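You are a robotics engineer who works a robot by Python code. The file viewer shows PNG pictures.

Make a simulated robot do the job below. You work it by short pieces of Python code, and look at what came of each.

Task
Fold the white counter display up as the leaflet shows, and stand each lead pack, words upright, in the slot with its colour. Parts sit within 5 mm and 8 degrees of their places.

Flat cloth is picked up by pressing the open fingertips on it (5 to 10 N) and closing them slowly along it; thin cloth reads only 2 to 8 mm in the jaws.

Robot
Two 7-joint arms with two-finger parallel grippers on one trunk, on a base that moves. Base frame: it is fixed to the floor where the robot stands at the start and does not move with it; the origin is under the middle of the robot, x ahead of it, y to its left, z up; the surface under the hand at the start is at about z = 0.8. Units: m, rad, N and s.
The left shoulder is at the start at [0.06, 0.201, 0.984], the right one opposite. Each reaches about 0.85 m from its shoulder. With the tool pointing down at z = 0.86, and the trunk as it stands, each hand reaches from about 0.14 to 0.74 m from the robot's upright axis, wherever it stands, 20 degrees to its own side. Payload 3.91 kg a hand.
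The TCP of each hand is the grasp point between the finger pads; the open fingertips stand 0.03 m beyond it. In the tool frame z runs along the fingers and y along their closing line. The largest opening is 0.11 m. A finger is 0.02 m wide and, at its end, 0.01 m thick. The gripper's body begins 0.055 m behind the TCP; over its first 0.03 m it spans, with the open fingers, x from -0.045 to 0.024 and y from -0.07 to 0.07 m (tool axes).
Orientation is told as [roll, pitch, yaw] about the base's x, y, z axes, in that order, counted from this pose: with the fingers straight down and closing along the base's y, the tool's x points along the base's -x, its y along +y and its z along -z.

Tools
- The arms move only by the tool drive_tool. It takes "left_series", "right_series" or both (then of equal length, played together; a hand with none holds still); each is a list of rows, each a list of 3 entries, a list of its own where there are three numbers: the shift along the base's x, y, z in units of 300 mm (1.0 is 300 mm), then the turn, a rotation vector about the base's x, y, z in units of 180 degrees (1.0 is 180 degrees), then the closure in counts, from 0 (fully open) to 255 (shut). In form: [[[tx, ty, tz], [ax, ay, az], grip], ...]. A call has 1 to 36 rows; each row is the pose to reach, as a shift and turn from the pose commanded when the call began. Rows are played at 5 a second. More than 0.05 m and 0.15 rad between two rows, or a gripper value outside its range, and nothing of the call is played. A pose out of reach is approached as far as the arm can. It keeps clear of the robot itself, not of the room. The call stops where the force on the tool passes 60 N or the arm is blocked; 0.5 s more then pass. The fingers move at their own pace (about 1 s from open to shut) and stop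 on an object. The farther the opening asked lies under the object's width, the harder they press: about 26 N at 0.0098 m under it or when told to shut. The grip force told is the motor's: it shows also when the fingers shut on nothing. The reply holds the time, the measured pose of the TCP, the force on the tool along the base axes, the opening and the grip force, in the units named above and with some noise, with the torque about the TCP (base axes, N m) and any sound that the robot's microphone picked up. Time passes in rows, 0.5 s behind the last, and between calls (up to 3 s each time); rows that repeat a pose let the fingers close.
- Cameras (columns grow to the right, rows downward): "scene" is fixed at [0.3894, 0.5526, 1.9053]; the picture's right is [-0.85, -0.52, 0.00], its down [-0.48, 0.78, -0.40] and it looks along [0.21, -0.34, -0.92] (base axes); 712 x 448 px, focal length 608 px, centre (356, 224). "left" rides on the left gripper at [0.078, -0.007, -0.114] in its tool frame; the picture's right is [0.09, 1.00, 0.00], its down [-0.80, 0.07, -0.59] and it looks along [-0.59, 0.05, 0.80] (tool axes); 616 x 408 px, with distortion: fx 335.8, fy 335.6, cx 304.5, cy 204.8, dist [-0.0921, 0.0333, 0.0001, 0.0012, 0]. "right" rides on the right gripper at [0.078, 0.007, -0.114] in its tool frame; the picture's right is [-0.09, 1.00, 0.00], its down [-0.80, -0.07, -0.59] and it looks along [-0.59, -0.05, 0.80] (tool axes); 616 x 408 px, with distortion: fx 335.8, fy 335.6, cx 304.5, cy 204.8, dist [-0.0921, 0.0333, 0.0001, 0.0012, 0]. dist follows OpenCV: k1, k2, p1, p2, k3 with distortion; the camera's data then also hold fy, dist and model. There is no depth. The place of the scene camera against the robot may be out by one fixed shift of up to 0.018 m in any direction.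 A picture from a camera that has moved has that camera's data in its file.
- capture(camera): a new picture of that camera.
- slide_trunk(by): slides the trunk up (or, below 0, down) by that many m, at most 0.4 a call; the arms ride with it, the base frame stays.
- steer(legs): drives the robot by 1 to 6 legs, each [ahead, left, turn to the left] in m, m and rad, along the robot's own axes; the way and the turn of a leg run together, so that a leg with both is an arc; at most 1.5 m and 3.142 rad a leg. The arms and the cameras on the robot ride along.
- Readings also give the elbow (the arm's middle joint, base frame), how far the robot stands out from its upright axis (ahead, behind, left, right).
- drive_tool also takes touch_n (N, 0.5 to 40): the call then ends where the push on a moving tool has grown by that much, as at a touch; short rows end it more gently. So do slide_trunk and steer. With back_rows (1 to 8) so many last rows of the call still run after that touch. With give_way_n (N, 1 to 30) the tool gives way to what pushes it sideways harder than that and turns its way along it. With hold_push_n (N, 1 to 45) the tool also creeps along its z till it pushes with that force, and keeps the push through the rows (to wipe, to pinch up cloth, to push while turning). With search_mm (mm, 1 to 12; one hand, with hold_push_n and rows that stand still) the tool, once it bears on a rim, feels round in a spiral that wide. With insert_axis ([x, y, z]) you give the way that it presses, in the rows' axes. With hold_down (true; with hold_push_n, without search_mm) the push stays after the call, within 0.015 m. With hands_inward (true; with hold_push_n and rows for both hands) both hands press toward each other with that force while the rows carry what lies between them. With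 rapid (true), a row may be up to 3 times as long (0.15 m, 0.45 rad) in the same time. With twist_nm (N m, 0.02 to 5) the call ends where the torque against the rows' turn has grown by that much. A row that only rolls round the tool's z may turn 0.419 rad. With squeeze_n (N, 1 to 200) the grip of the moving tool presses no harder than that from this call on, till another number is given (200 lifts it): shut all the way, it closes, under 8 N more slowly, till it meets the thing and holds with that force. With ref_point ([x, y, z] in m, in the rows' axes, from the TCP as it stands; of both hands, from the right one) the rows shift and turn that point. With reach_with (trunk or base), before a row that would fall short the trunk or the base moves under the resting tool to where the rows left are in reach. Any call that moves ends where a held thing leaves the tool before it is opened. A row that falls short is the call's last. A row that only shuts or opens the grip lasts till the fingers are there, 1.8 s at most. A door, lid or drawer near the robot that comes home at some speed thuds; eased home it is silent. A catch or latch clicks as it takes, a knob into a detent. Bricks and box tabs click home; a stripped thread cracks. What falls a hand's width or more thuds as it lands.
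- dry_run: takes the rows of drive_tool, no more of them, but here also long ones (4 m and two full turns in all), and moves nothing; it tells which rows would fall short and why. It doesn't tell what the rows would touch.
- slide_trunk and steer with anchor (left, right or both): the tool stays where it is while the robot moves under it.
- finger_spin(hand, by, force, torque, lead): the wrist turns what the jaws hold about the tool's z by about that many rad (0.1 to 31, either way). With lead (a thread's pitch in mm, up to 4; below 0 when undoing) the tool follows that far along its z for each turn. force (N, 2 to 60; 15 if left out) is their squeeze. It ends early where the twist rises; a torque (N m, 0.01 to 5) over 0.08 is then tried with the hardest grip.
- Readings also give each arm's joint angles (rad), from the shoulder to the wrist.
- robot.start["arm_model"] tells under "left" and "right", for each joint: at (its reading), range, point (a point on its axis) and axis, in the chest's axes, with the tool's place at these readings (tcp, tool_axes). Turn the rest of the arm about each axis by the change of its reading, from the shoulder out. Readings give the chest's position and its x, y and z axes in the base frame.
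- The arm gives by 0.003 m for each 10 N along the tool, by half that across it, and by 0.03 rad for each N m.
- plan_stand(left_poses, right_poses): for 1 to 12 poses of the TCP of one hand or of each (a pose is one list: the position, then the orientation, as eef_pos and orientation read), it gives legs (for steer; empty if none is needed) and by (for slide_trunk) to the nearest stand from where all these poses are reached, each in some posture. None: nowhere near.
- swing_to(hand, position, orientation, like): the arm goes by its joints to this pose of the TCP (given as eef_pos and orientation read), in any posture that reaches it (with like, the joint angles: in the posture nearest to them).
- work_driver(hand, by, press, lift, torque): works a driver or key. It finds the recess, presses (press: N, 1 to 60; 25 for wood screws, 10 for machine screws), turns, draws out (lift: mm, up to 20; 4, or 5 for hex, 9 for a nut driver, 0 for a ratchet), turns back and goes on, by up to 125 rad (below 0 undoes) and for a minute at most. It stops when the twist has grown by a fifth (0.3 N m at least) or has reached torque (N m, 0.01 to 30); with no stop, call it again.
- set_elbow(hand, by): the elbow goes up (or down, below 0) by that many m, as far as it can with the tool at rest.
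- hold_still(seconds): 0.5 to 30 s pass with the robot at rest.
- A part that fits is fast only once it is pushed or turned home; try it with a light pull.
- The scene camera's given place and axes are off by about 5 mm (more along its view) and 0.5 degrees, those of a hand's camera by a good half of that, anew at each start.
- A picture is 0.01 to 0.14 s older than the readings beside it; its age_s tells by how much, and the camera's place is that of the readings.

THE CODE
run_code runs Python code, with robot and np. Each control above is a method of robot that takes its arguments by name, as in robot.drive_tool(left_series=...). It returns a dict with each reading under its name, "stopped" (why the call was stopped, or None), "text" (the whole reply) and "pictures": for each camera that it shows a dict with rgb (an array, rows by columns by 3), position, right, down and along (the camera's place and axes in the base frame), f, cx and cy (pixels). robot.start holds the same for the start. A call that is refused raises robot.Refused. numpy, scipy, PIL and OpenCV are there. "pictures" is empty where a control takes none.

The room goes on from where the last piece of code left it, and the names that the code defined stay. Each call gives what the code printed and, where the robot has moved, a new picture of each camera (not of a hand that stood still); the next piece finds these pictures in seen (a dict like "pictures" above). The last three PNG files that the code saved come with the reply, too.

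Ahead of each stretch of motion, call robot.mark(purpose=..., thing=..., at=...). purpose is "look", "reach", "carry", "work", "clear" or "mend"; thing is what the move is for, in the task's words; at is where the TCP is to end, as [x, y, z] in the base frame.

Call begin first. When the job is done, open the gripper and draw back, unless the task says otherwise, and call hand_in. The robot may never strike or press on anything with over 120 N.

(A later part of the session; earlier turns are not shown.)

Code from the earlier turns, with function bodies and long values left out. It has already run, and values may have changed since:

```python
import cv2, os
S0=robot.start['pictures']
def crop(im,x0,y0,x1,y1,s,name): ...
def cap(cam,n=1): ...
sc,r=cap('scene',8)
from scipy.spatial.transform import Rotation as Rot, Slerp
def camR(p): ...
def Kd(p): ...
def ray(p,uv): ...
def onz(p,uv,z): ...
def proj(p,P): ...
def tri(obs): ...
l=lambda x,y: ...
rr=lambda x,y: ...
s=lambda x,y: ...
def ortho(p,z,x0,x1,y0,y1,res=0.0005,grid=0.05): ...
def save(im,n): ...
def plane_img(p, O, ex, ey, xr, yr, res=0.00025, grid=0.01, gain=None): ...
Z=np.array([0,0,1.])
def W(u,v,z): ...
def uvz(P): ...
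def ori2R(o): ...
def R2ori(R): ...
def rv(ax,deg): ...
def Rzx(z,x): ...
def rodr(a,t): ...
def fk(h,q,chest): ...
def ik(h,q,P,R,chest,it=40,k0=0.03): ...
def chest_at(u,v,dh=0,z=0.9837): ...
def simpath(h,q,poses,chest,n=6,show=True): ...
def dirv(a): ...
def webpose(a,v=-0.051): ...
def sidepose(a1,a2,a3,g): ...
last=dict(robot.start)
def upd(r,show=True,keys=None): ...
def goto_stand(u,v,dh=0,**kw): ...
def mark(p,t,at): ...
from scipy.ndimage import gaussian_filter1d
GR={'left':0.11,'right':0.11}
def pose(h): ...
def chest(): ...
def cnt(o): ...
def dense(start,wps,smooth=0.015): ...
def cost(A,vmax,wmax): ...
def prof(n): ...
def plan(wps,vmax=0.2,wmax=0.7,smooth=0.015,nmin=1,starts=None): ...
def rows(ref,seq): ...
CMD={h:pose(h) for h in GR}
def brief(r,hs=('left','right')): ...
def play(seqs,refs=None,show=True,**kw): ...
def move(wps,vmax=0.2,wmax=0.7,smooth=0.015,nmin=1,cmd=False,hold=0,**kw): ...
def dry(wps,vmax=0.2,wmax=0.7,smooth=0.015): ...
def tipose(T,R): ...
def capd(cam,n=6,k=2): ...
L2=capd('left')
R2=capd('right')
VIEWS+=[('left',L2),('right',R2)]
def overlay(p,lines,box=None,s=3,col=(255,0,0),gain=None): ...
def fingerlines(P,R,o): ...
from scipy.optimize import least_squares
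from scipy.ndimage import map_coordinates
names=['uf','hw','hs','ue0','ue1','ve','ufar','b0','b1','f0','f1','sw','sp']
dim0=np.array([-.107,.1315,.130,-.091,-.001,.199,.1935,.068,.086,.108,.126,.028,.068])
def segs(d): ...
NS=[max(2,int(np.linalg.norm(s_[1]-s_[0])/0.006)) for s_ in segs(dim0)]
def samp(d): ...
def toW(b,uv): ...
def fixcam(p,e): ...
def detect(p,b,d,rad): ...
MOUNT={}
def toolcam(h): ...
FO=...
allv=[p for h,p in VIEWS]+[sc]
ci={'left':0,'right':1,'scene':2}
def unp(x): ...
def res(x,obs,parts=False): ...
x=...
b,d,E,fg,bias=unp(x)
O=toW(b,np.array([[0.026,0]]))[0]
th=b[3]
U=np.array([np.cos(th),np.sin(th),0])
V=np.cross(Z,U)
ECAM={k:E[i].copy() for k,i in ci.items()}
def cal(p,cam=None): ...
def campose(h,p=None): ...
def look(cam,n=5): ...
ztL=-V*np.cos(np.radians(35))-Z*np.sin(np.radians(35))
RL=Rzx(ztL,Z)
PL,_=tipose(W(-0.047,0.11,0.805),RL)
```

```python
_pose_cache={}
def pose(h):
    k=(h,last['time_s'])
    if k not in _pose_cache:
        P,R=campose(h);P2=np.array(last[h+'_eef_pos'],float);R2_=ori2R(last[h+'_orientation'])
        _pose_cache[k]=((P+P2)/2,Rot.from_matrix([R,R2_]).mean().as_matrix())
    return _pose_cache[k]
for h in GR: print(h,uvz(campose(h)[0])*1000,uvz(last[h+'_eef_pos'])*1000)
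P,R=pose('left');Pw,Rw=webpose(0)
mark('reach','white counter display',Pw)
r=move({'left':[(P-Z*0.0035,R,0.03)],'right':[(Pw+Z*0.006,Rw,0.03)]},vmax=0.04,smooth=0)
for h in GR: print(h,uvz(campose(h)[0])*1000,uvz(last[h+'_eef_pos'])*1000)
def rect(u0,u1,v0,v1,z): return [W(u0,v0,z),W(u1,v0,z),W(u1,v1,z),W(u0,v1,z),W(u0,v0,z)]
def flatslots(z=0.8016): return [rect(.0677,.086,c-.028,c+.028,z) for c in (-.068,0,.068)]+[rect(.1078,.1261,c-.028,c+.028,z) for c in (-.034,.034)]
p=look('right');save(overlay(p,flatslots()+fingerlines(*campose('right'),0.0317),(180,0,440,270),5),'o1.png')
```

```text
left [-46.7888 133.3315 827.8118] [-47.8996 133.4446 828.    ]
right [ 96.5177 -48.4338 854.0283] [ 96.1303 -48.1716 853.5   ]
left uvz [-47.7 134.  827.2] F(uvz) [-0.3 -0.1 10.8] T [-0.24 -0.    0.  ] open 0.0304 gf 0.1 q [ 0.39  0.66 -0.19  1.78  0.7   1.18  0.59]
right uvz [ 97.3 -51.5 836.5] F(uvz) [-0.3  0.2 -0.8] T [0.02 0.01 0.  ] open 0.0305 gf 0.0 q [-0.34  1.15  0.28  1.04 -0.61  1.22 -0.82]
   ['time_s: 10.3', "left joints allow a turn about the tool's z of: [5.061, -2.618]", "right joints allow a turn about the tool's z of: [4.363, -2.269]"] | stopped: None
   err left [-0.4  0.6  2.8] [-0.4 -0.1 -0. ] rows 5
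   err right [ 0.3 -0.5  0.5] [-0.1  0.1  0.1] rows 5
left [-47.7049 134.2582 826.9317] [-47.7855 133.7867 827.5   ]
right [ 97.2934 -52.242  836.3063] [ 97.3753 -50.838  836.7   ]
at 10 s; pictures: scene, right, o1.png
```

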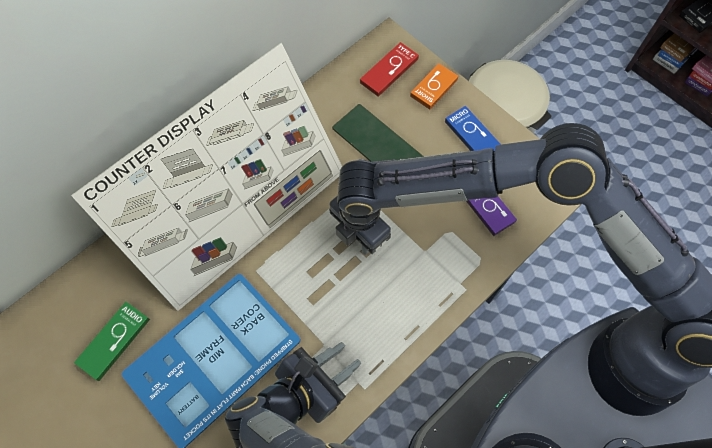

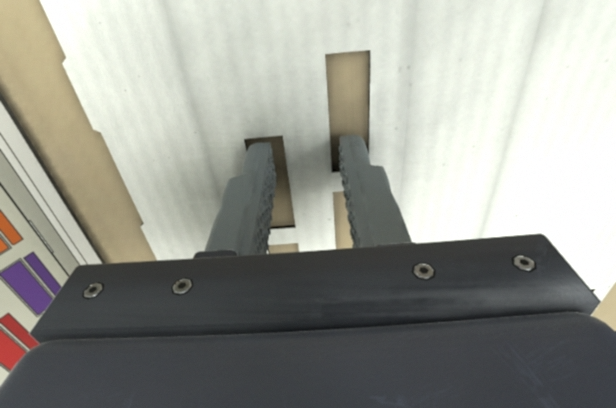

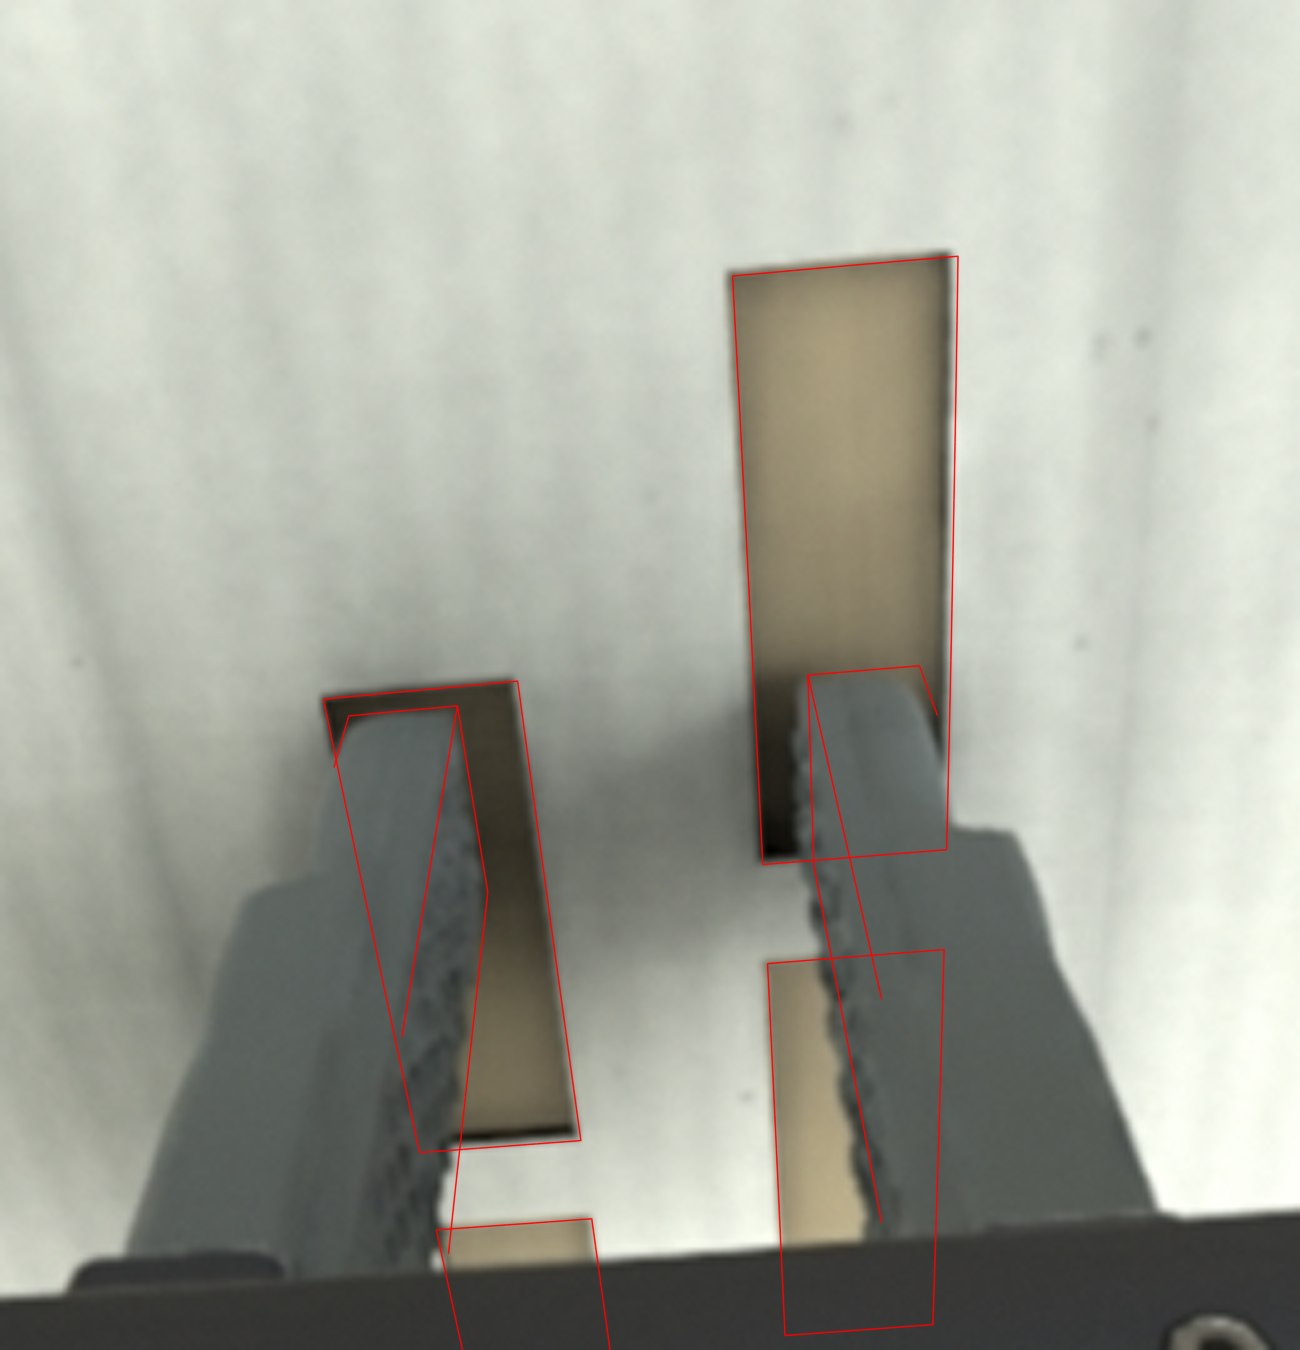

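```python
P,R=pose('right')
r=move({'right':[(P+V*0.0007-Z*0.002,R,0.03),(P+V*0.0007-Z*0.009,R,0.03)]},vmax=0.007,smooth=0,touch_n=4)
print(uvz(campose('right')[0])*1000,uvz(last['right_eef_pos'])*1000)
p=look('right');save(overlay(p,flatslots(),(220,90,400,240),7),'o1.png')
```

```text
right uvz [ 96.8 -50.7 830.6] F(uvz) [-0.1 -0.2 -0.3] T [-0.05  0.01  0.04] open 0.0305 gf 0.0 q [-0.34  1.16  0.28  1.04 -0.61  1.21 -0.82]
   ['time_s: 12.6', "right joints allow a turn about the tool's z of: [4.363, -2.269]", "stopped in row 9 (right hand): the force on the tool changed by as much as was asked; the commanded pose now lies on the row's line, as far along as the tool got"] | stopped: stopped in row 9 (right hand): the force on the tool changed by as much as was asked; the commanded pose now lies on the row's line, as far along as the tool got
   err right [-0.6  0.2  3.1] [-0.  0. -0.] rows 9
[ 96.2016 -51.1403 830.3176] [ 97.314  -50.2329 830.9   ]
at 13 s; pictures: scene, right, o1.png
```

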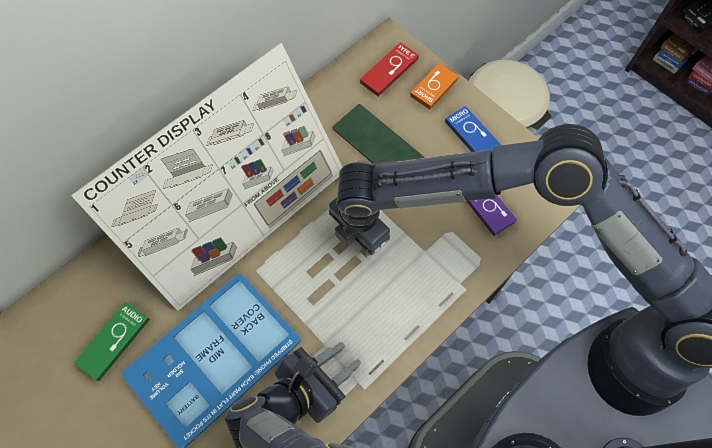

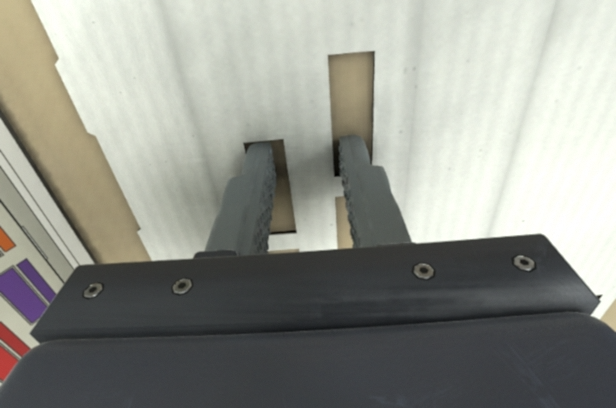

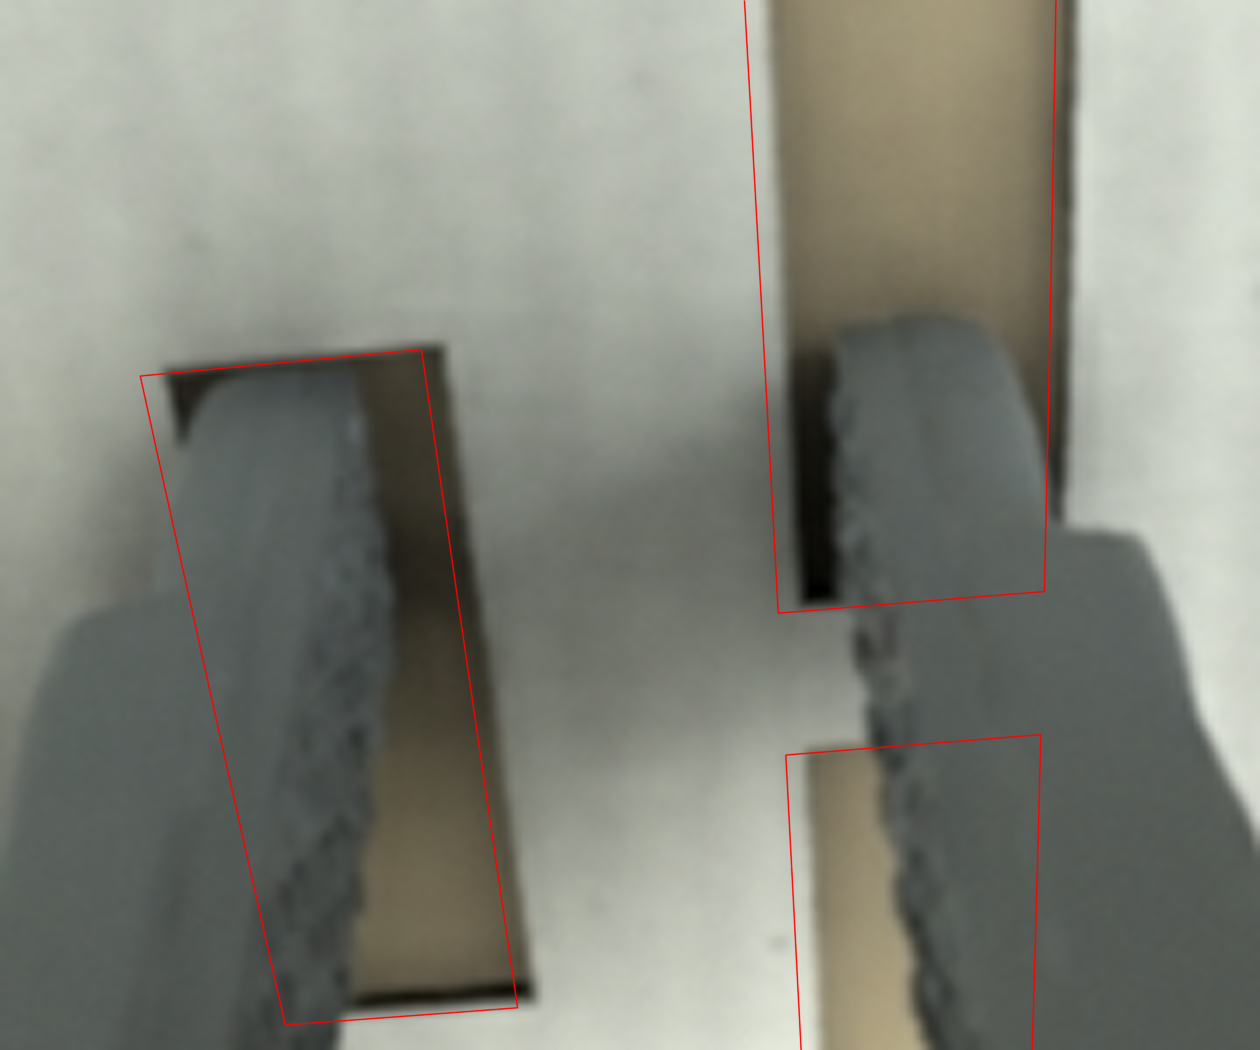

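```python
P,R=pose('right')
mark('work','white counter display',webpose(90)[0])
r=play({'right':[(P-Z*0.0004-U*0.0005,R,0.0)]*5},squeeze_n=10)
```

```text
right uvz [ 97.4 -49.4 829.7] F(uvz) [-0.5 -0.5  1.5] T [0.03 0.02 0.01] open 0.0209 gf 10.6 q [-0.34  1.16  0.28  1.04 -0.61  1.2  -0.81]
   ['time_s: 14.3', "right joints allow a turn about the tool's z of: [4.363, -2.269]"] | stopped: None
   err right [ 1.2  1.3 -0.5] [ 0.1 -0.2 -0.1] rows 5
at 14 s; pictures: scene, right
```

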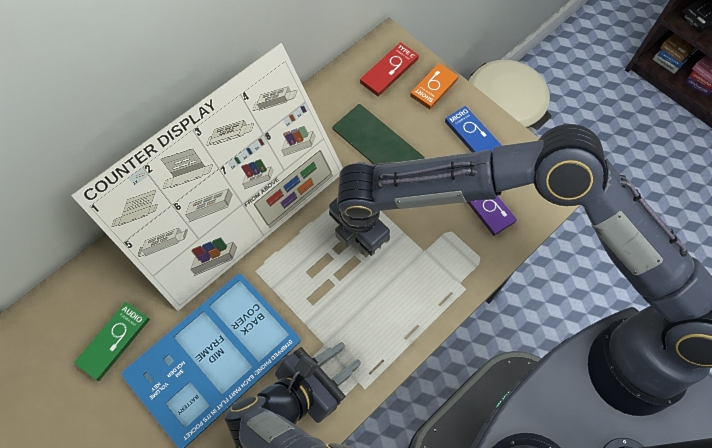

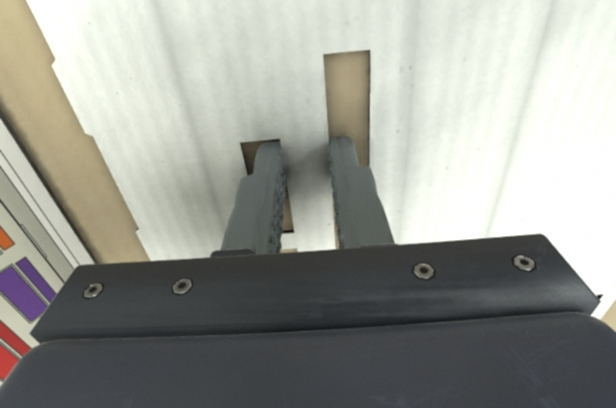

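```python
DIM=d.copy();DIM[[0,3,4,6,7,8,9,10]]-=0.026
def fitflat(p,b0):
    b_=np.array(b0)
    for rad in (3,2):
        o=detect(p,b_,DIM,rad)
        def f(y):
            a=proj(p,toW([y[0],y[1],b0[2],y[2]],samp(DIM)[0])[o[:,0].astype(int)]);return ((a-o[:,1:3])*o[:,3:5]).sum(1)/.3
        y=least_squares(f,b_[[0,1,3]],loss='soft_l1',x_scale=1e-3).x;b_[[0,1,3]]=y
    return b_,len(o)
b1,n=fitflat(look('scene'),[O[0],O[1],0.8016,th]);print(uvz(b1[:3])*1000,np.degrees(b1[3]-th),n)
def setframe(x_,y_,t_):
    global O,th,U,V
    O=np.array([x_,y_,0.8016]);th=t_;U=np.array([np.cos(th),np.sin(th),0]);V=np.cross(Z,U)
TF=(O.copy(),U.copy(),V.copy(),th)
setframe(b1[0],b1[1],b1[3])
P0,R0_=pose('right');H=W(0,0,0.8013)
def arc(a): Q=rv(-V,a);return (H+Q@(P0-H),Q@R0_,0.0)
r=dry({'right':[arc(a) for a in range(3,91,3)]},smooth=0)
q=simpath('right',last['right_joint angles'],[(a,*arc(a)[:2]) for a in (30,60,80,90)],chest())
```

```text
[  0.7462   0.0364 801.6   ] 0.2593585197496906 193
14 every row is in reach
30 [-0.62  0.87 -0.01  1.59 -1.01  0.66 -0.25] err 0.000 elb [-0.2  -0.24  1.24] wr [-0.03 -0.05  1.05]
60 [-1.11  0.89 -0.42  1.99 -1.97  0.65  1.02] err 0.000 elb [-0.29 -0.15  1.26] wr [-0.15 -0.05  1.  ]
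80 [-1.21  1.07 -0.39  2.12 -2.15  1.11  1.41] err 0.000 elb [-0.3  -0.09  1.23] wr [-0.21 -0.05  0.94]
90 [-1.3   1.22 -0.43  2.13 -2.1   1.29  1.57] err 0.000 elb [-0.32 -0.05  1.2 ] wr [-0.23 -0.05  0.9 ]
at 14 s; pictures: scene
```

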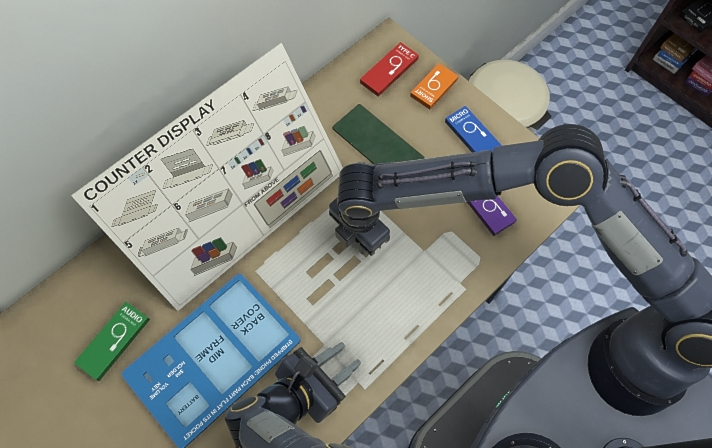

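```python
PLc,RLc=pose('left')
s_=plan({'right':[arc(a) for a in range(2,37,2)]},vmax=0.06,wmax=0.3,smooth=0)
s_['left']=[(PLc-Z*0.002,RLc,0.03)]*len(s_['right'])
r=play(s_)
```

```text
right uvz [ 60.8 -50.9 880.3] F(uvz) [ 0.9 -1.5 -1.2] T [-0.08  0.03 -0.07] open 0.0209 gf 10.1 q [-0.72  0.84 -0.11  1.69 -1.17  0.58 -0.04]
left uvz [-46.4 136.2 827.6] F(uvz) [-1.   0.3  6.8] T [-0.13  0.02  0.01] open 0.0304 gf 0.0 q [ 0.39  0.66 -0.19  1.78  0.7   1.19  0.59]
   ['time_s: 17.2', "left joints allow a turn about the tool's z of: [5.061, -2.618]", "right joints allow a turn about the tool's z of: [4.887, -2.967]"] | stopped: None
   err right [-0.5 -1.  -0.7] [ 0.1  0.2 -0.1] rows 13
   err left [1.  1.5 1.8] [-0.3 -0.  -0.1] rows 13
at 17 s; pictures: scene, right
```

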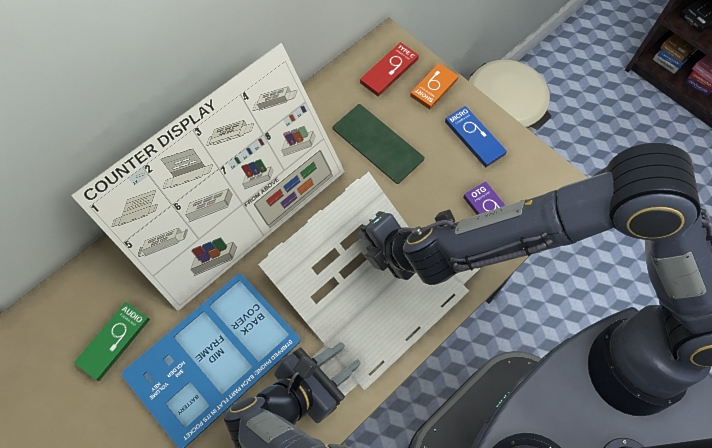

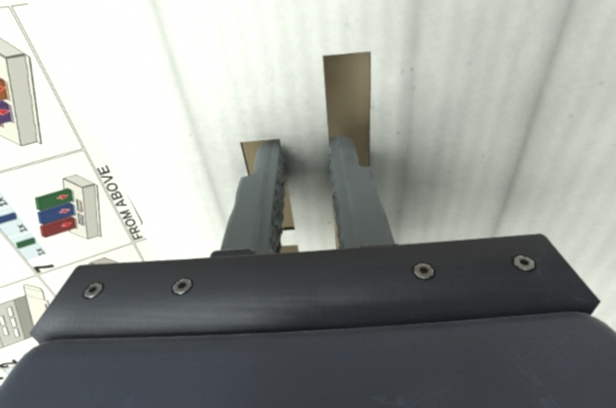

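```python
def holddown(h,F,axis=(0,0,-1),n=2):
    r=upd(robot.drive_tool(**{h+'_series':[[[0,0,0],[0,0,0],cnt(GR[h])]]*n},hold_push_n=F,insert_axis=[float(a) for a in axis],hold_down=True),False);brief(r);return r
try: r=holddown('left',7)
except robot.Refused as e: print('refused',e)
```

```text
left uvz [-46.4 136.2 827.5] F(uvz) [0.9 0.6 6.7] T [-0.1   0.   -0.01] open 0.0304 gf 0.1 q [ 0.39  0.66 -0.19  1.78  0.7   1.19  0.59]
right uvz [ 61.  -50.7 880.3] F(uvz) [ 1.6 -2.3 -1.6] T [-0.1   0.02  0.02] open 0.0209 gf 10.3 q [-0.72  0.84 -0.11  1.69 -1.17  0.58 -0.04]
   ['time_s: 17.8', "left joints allow a turn about the tool's z of: [5.061, -2.618]"] | stopped: None
at 18 s; pictures: scene
```

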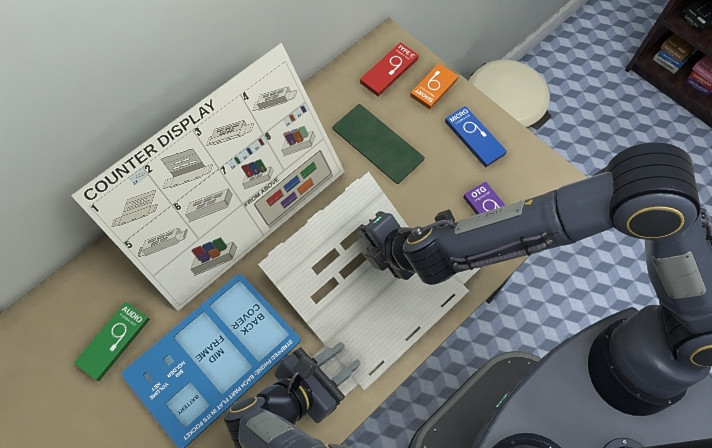

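```python
r=holddown('left',20,n=4)
if last['left_contact_force'][2]>14:
    r=move({'right':[arc(a) for a in range(38,67,2)]},vmax=0.06,wmax=0.3,smooth=0,cmd=True)
    brief(r)
    p=look('right');save(cv2.resize(np.ascontiguousarray(np.rot90(p['rgb'][0:340,0:200],-1)),None,fx=5,fy=5,interpolation=cv2.INTER_CUBIC),'o1.png')
    save(overlay(look('left'),[],s=2),'o2.png')
```

```text
left uvz [-45.5 135.2 827.4] F(uvz) [ 0.7  1.5 19.4] T [-0.35  0.04 -0.03] open 0.0304 gf 0.0 q [ 0.4   0.67 -0.18  1.77  0.7   1.2   0.58]
right uvz [ 61.6 -50.9 879.8] F(uvz) [ 1.2 -2.3 -1.3] T [0.02 0.06 0.07] open 0.0209 gf 10.1 q [-0.72  0.84 -0.11  1.69 -1.17  0.58 -0.04]
   ['time_s: 18.8', "left joints allow a turn about the tool's z of: [5.061, -2.618]"] | stopped: None
right uvz [ 12.9 -51.2 900.3] F(uvz) [ 0.8 -1.8 -0.6] T [-0.1   0.02 -0.01] open 0.0209 gf 10.5 q [-1.08  0.91 -0.35  2.04 -2.08  0.83  1.14]
   ['time_s: 21.4', "right joints allow a turn about the tool's z of: [2.967, -3.316]"] | stopped: None
   err right [-0.3 -1.3 -0.7] [ 0.1  0.2 -0.1] rows 11
left uvz [-46.  135.2 826.9] F(uvz) [ 0.1  0.  21.3] T [-0.39  0.03 -0.03] open 0.0304 gf 0.2 q [ 0.4   0.67 -0.18  1.77  0.71  1.2   0.58]
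right uvz [ 12.9 -51.2 900.3] F(uvz) [ 0.8 -1.8 -0.6] T [-0.1   0.02 -0.01] open 0.0209 gf 10.5 q [-1.08  0.91 -0.35  2.04 -2.08  0.83  1.14]
   ['time_s: 21.4', "right joints allow a turn about the tool's z of: [2.967, -3.316]"] | stopped: None
at 21 s; pictures: scene, right, o1.png, o2.png
```

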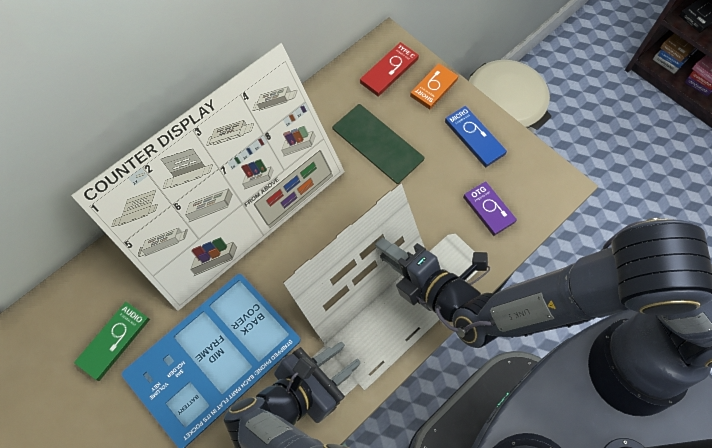

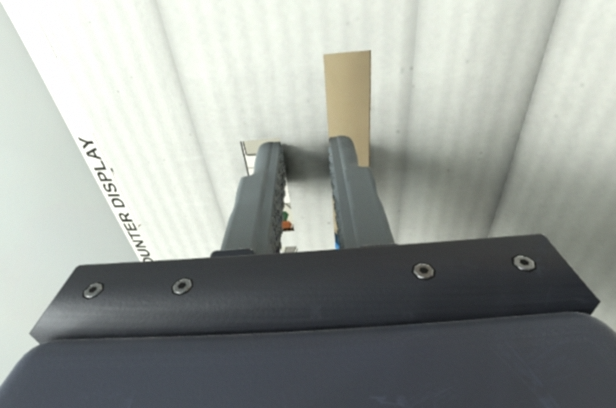

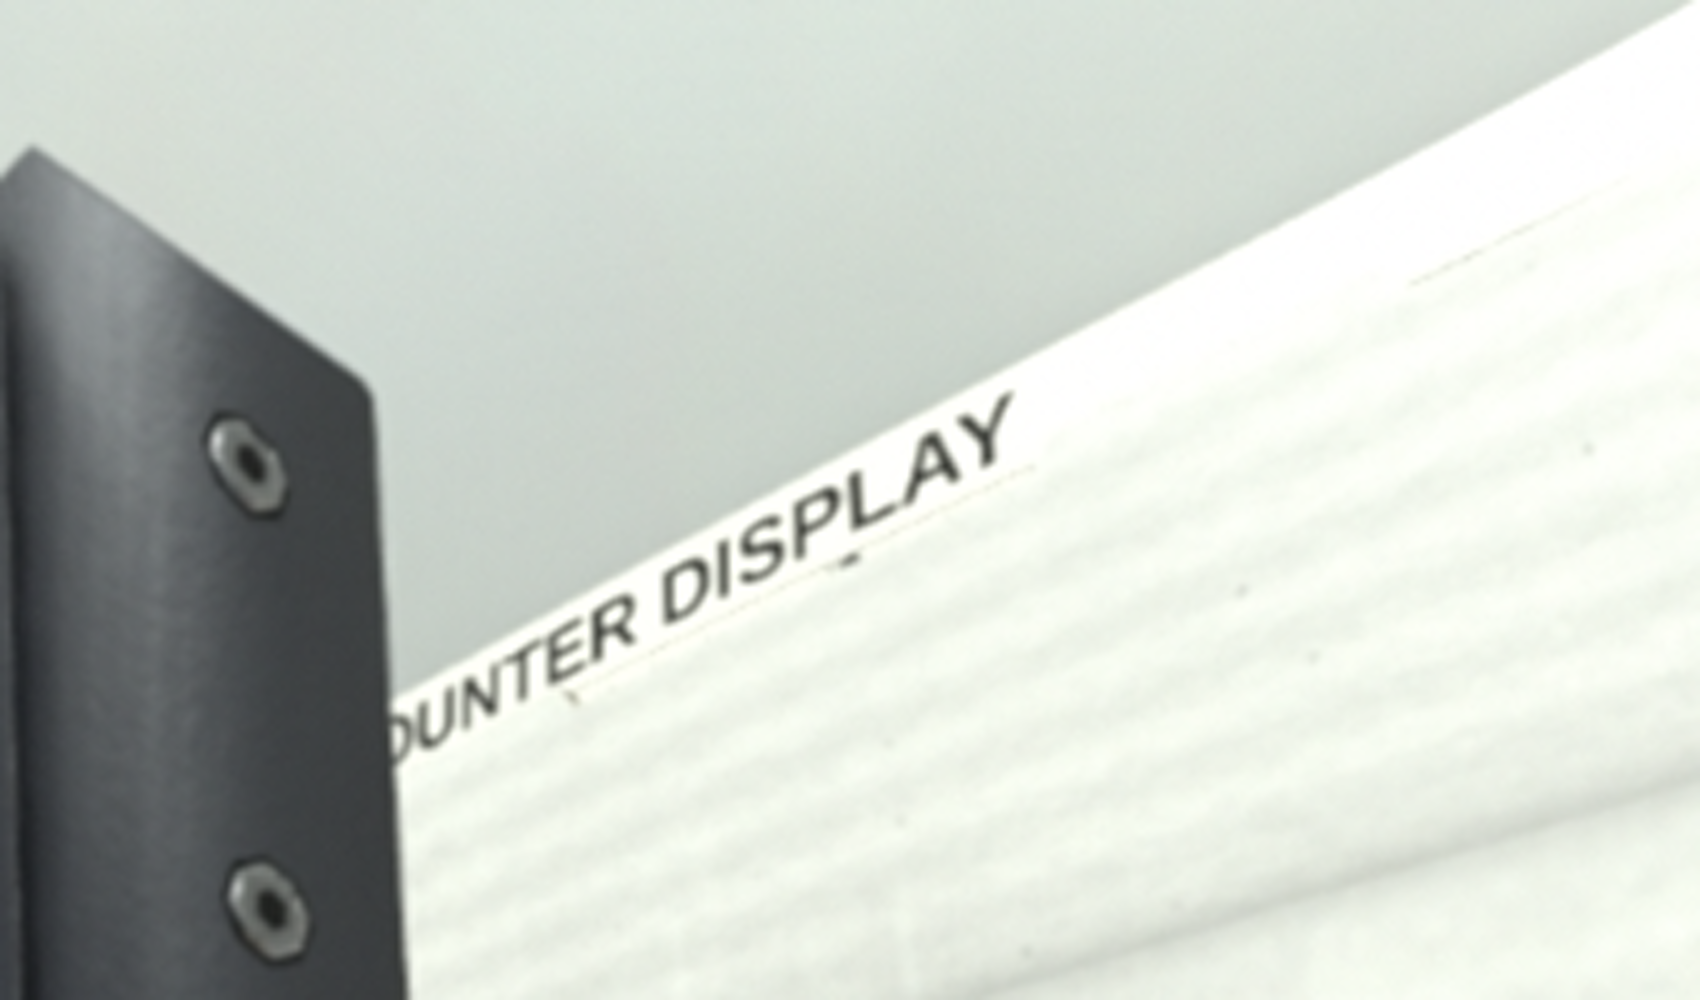

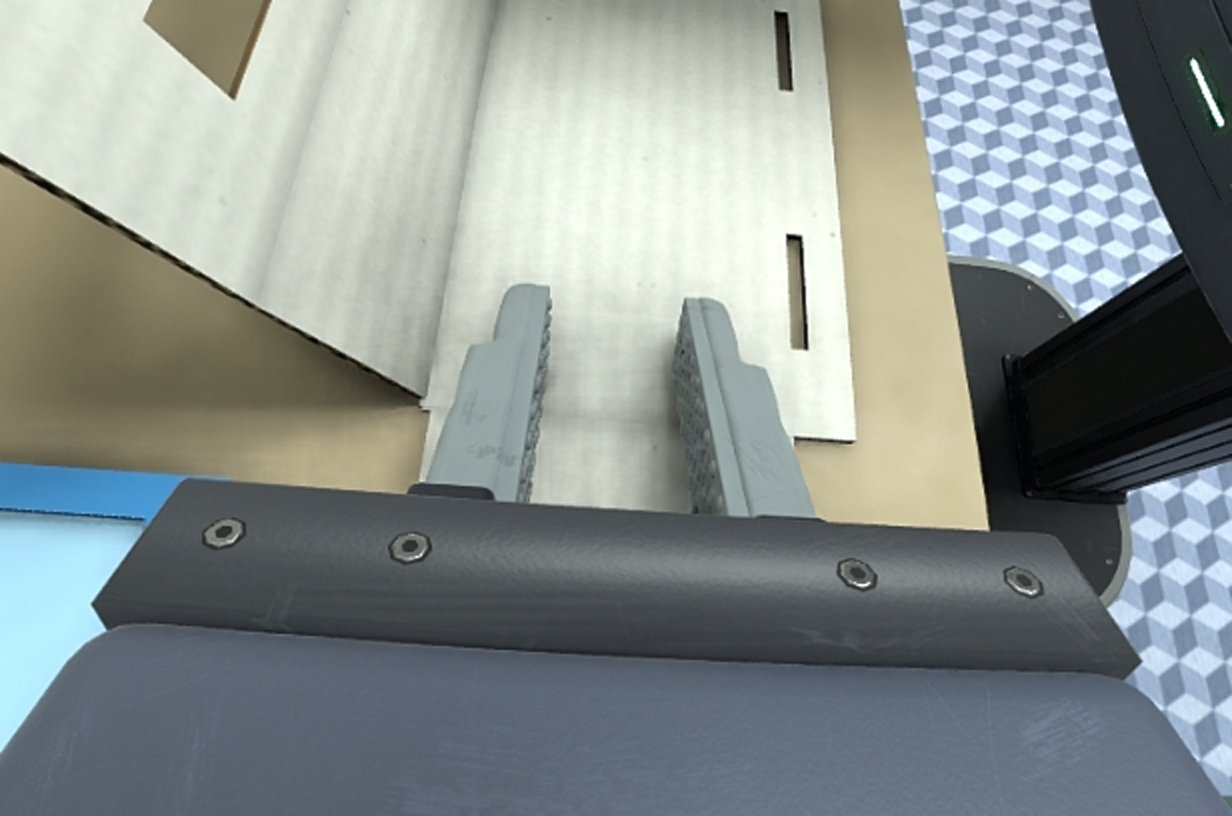

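```python
amax=96
r=dry({'right':[arc(a) for a in range(68,amax+1,2)]},smooth=0)
if 'every row is in reach' in r['text']:
    r=move({'right':[arc(a) for a in range(68,amax+1,2)]},vmax=0.06,wmax=0.3,smooth=0,cmd=True)
    pL=look('left');pS=look('scene')
    P,R=CMD['right']
    mark('clear','white counter display',P)
    r=play({'right':[(P,R,0.029)]*2},refs=CMD)
    save(np.vstack([np.hstack([pL['rgb'],look('left')['rgb']]),np.hstack([pS['rgb'][:,:616],look('scene')['rgb'][:,:616]])]),'o1.png')
```

```text
6 every row is in reach
right uvz [-39.  -52.  894.7] F(uvz) [ 2.3 -1.5 -0.7] T [-0.02  0.01 -0.08] open 0.0209 gf 10.2 q [-1.24  1.28 -0.35  2.13 -2.1   1.49  1.6 ]
   ['time_s: 23.9', "right joints allow a turn about the tool's z of: [1.745, -2.793]"] | stopped: None
   err right [-0.7 -2.2  0.4] [-0.1  0.1 -0.1] rows 11
right uvz [-40.  -51.  894.1] F(uvz) [0.3 0.4 0.4] T [-0.02  0.    0.  ] open 0.0285 gf 0.1 q [-1.24  1.28 -0.35  2.13 -2.1   1.49  1.6 ]
   ['time_s: 24.9', "right joints allow a turn about the tool's z of: [1.745, -2.793]"] | stopped: None
   err right [-1.6 -1.1 -0.2] [-0.1  0.1 -0.1] rows 2
at 25 s; pictures: scene, right, o1.png
```

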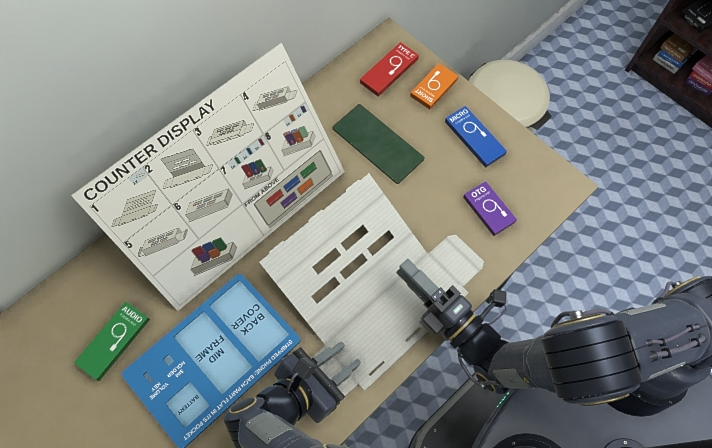

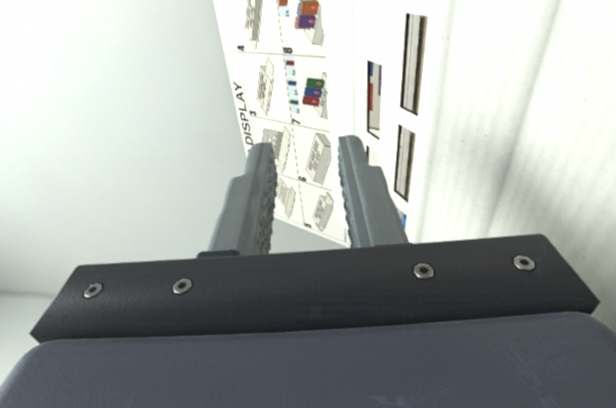

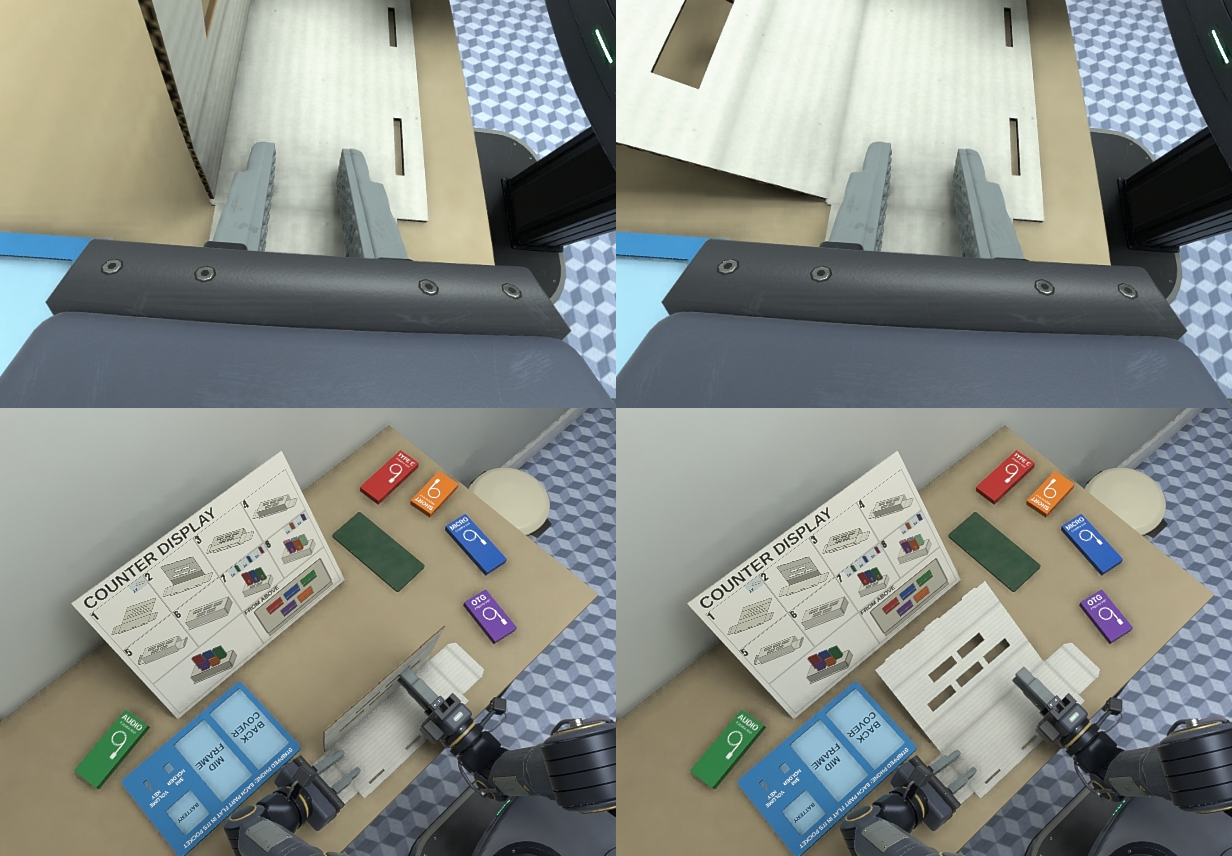

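```python
def onv(p,uv,v):
    d_=ray(p,uv);o=p['position'];t=(v-uvz(o)[1])/(d_@V);return uvz(o+d_*np.array(t)[...,None])
def onu(p,uv,u):
    d_=ray(p,uv);o=p['position'];t=(u-uvz(o)[0])/(d_@U);return uvz(o+d_*np.array(t)[...,None])
L1_,L2_,L3_=0.051,0.0935,0.0485;ZM=0.8013
def chainlines(a1,a2,a3,off=0.0):
    A=[a1,a1+a2,a1+a2+a3];Ls=[L1_,L2_,L3_];h=W(0,0,ZM);out=[]
    for i,(a,L) in enumerate(zip(A,Ls)):
        o=h+off*dirv(a+90);f=lambda s0,s1,v0,v1:[o+dirv(a)*s+V*v for s,v in ((s0,v0),(s1,v0),(s1,v1),(s0,v1),(s0,v0))]
        out.append(f(0,L,-.1305,.1305))
        if i==1: out+=[f(.0677-L1_,.086-L1_,c-.028,c+.028) for c in (-.068,0,.068)]+[f(.1078-L1_,.1261-L1_,c-.028,c+.028) for c in (-.034,.034)]
        if i==2: out+=[f(L,L+.0028,c-.016,c+.016) for c in (-.09,0,.09)]
        h=h+L*dirv(a)
    return out
def baselines(z=0.8016): return [rect(-.1077,0,-.1324,.1324,z)]+[rect(-.0962,-.0915,c-.018,c+.018,z) for c in (-.0903,0,.0903)]
pS=look('scene');pL=look('left');pR=look('right')
for uv,v in (((261,262),.1305),((369.5,173.5),-.1305)):
    q=onv(pS,uv,v);print(q,np.degrees(np.arctan2(q[2]-ZM,q[0])),np.hypot(q[2]-ZM,q[0]))
for uv in ((0,144),(100,171),(205,199)):
    q=onv(pL,uv,.1305);print(q,np.degrees(np.arctan2(q[2]-ZM,q[0])))
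ls=chainlines(40,-2,0,0.0013)+baselines()
save(overlay(pS,ls,(240,150,510,400),5),'o1.png');save(overlay(pL,ls,(0,0,500,260),3),'o2.png');save(np.ascontiguousarray(np.rot90(overlay(pR,ls,(200,0,520,260),5),-1)),'o3.png')
```

```text
[0.1419 0.1305 0.957 ] 47.660087205372335 0.2106320081601826
[ 0.1536 -0.1305  0.9091] 35.053709561024625 0.18760737781177303
[0.065  0.1305 0.8507] 37.210055374346084
[0.0376 0.1305 0.8324] 39.54583268170134
[-0.0002  0.1305  0.8075] 91.72407398641207
at 25 s; pictures: o1.png, o2.png, o3.png
```

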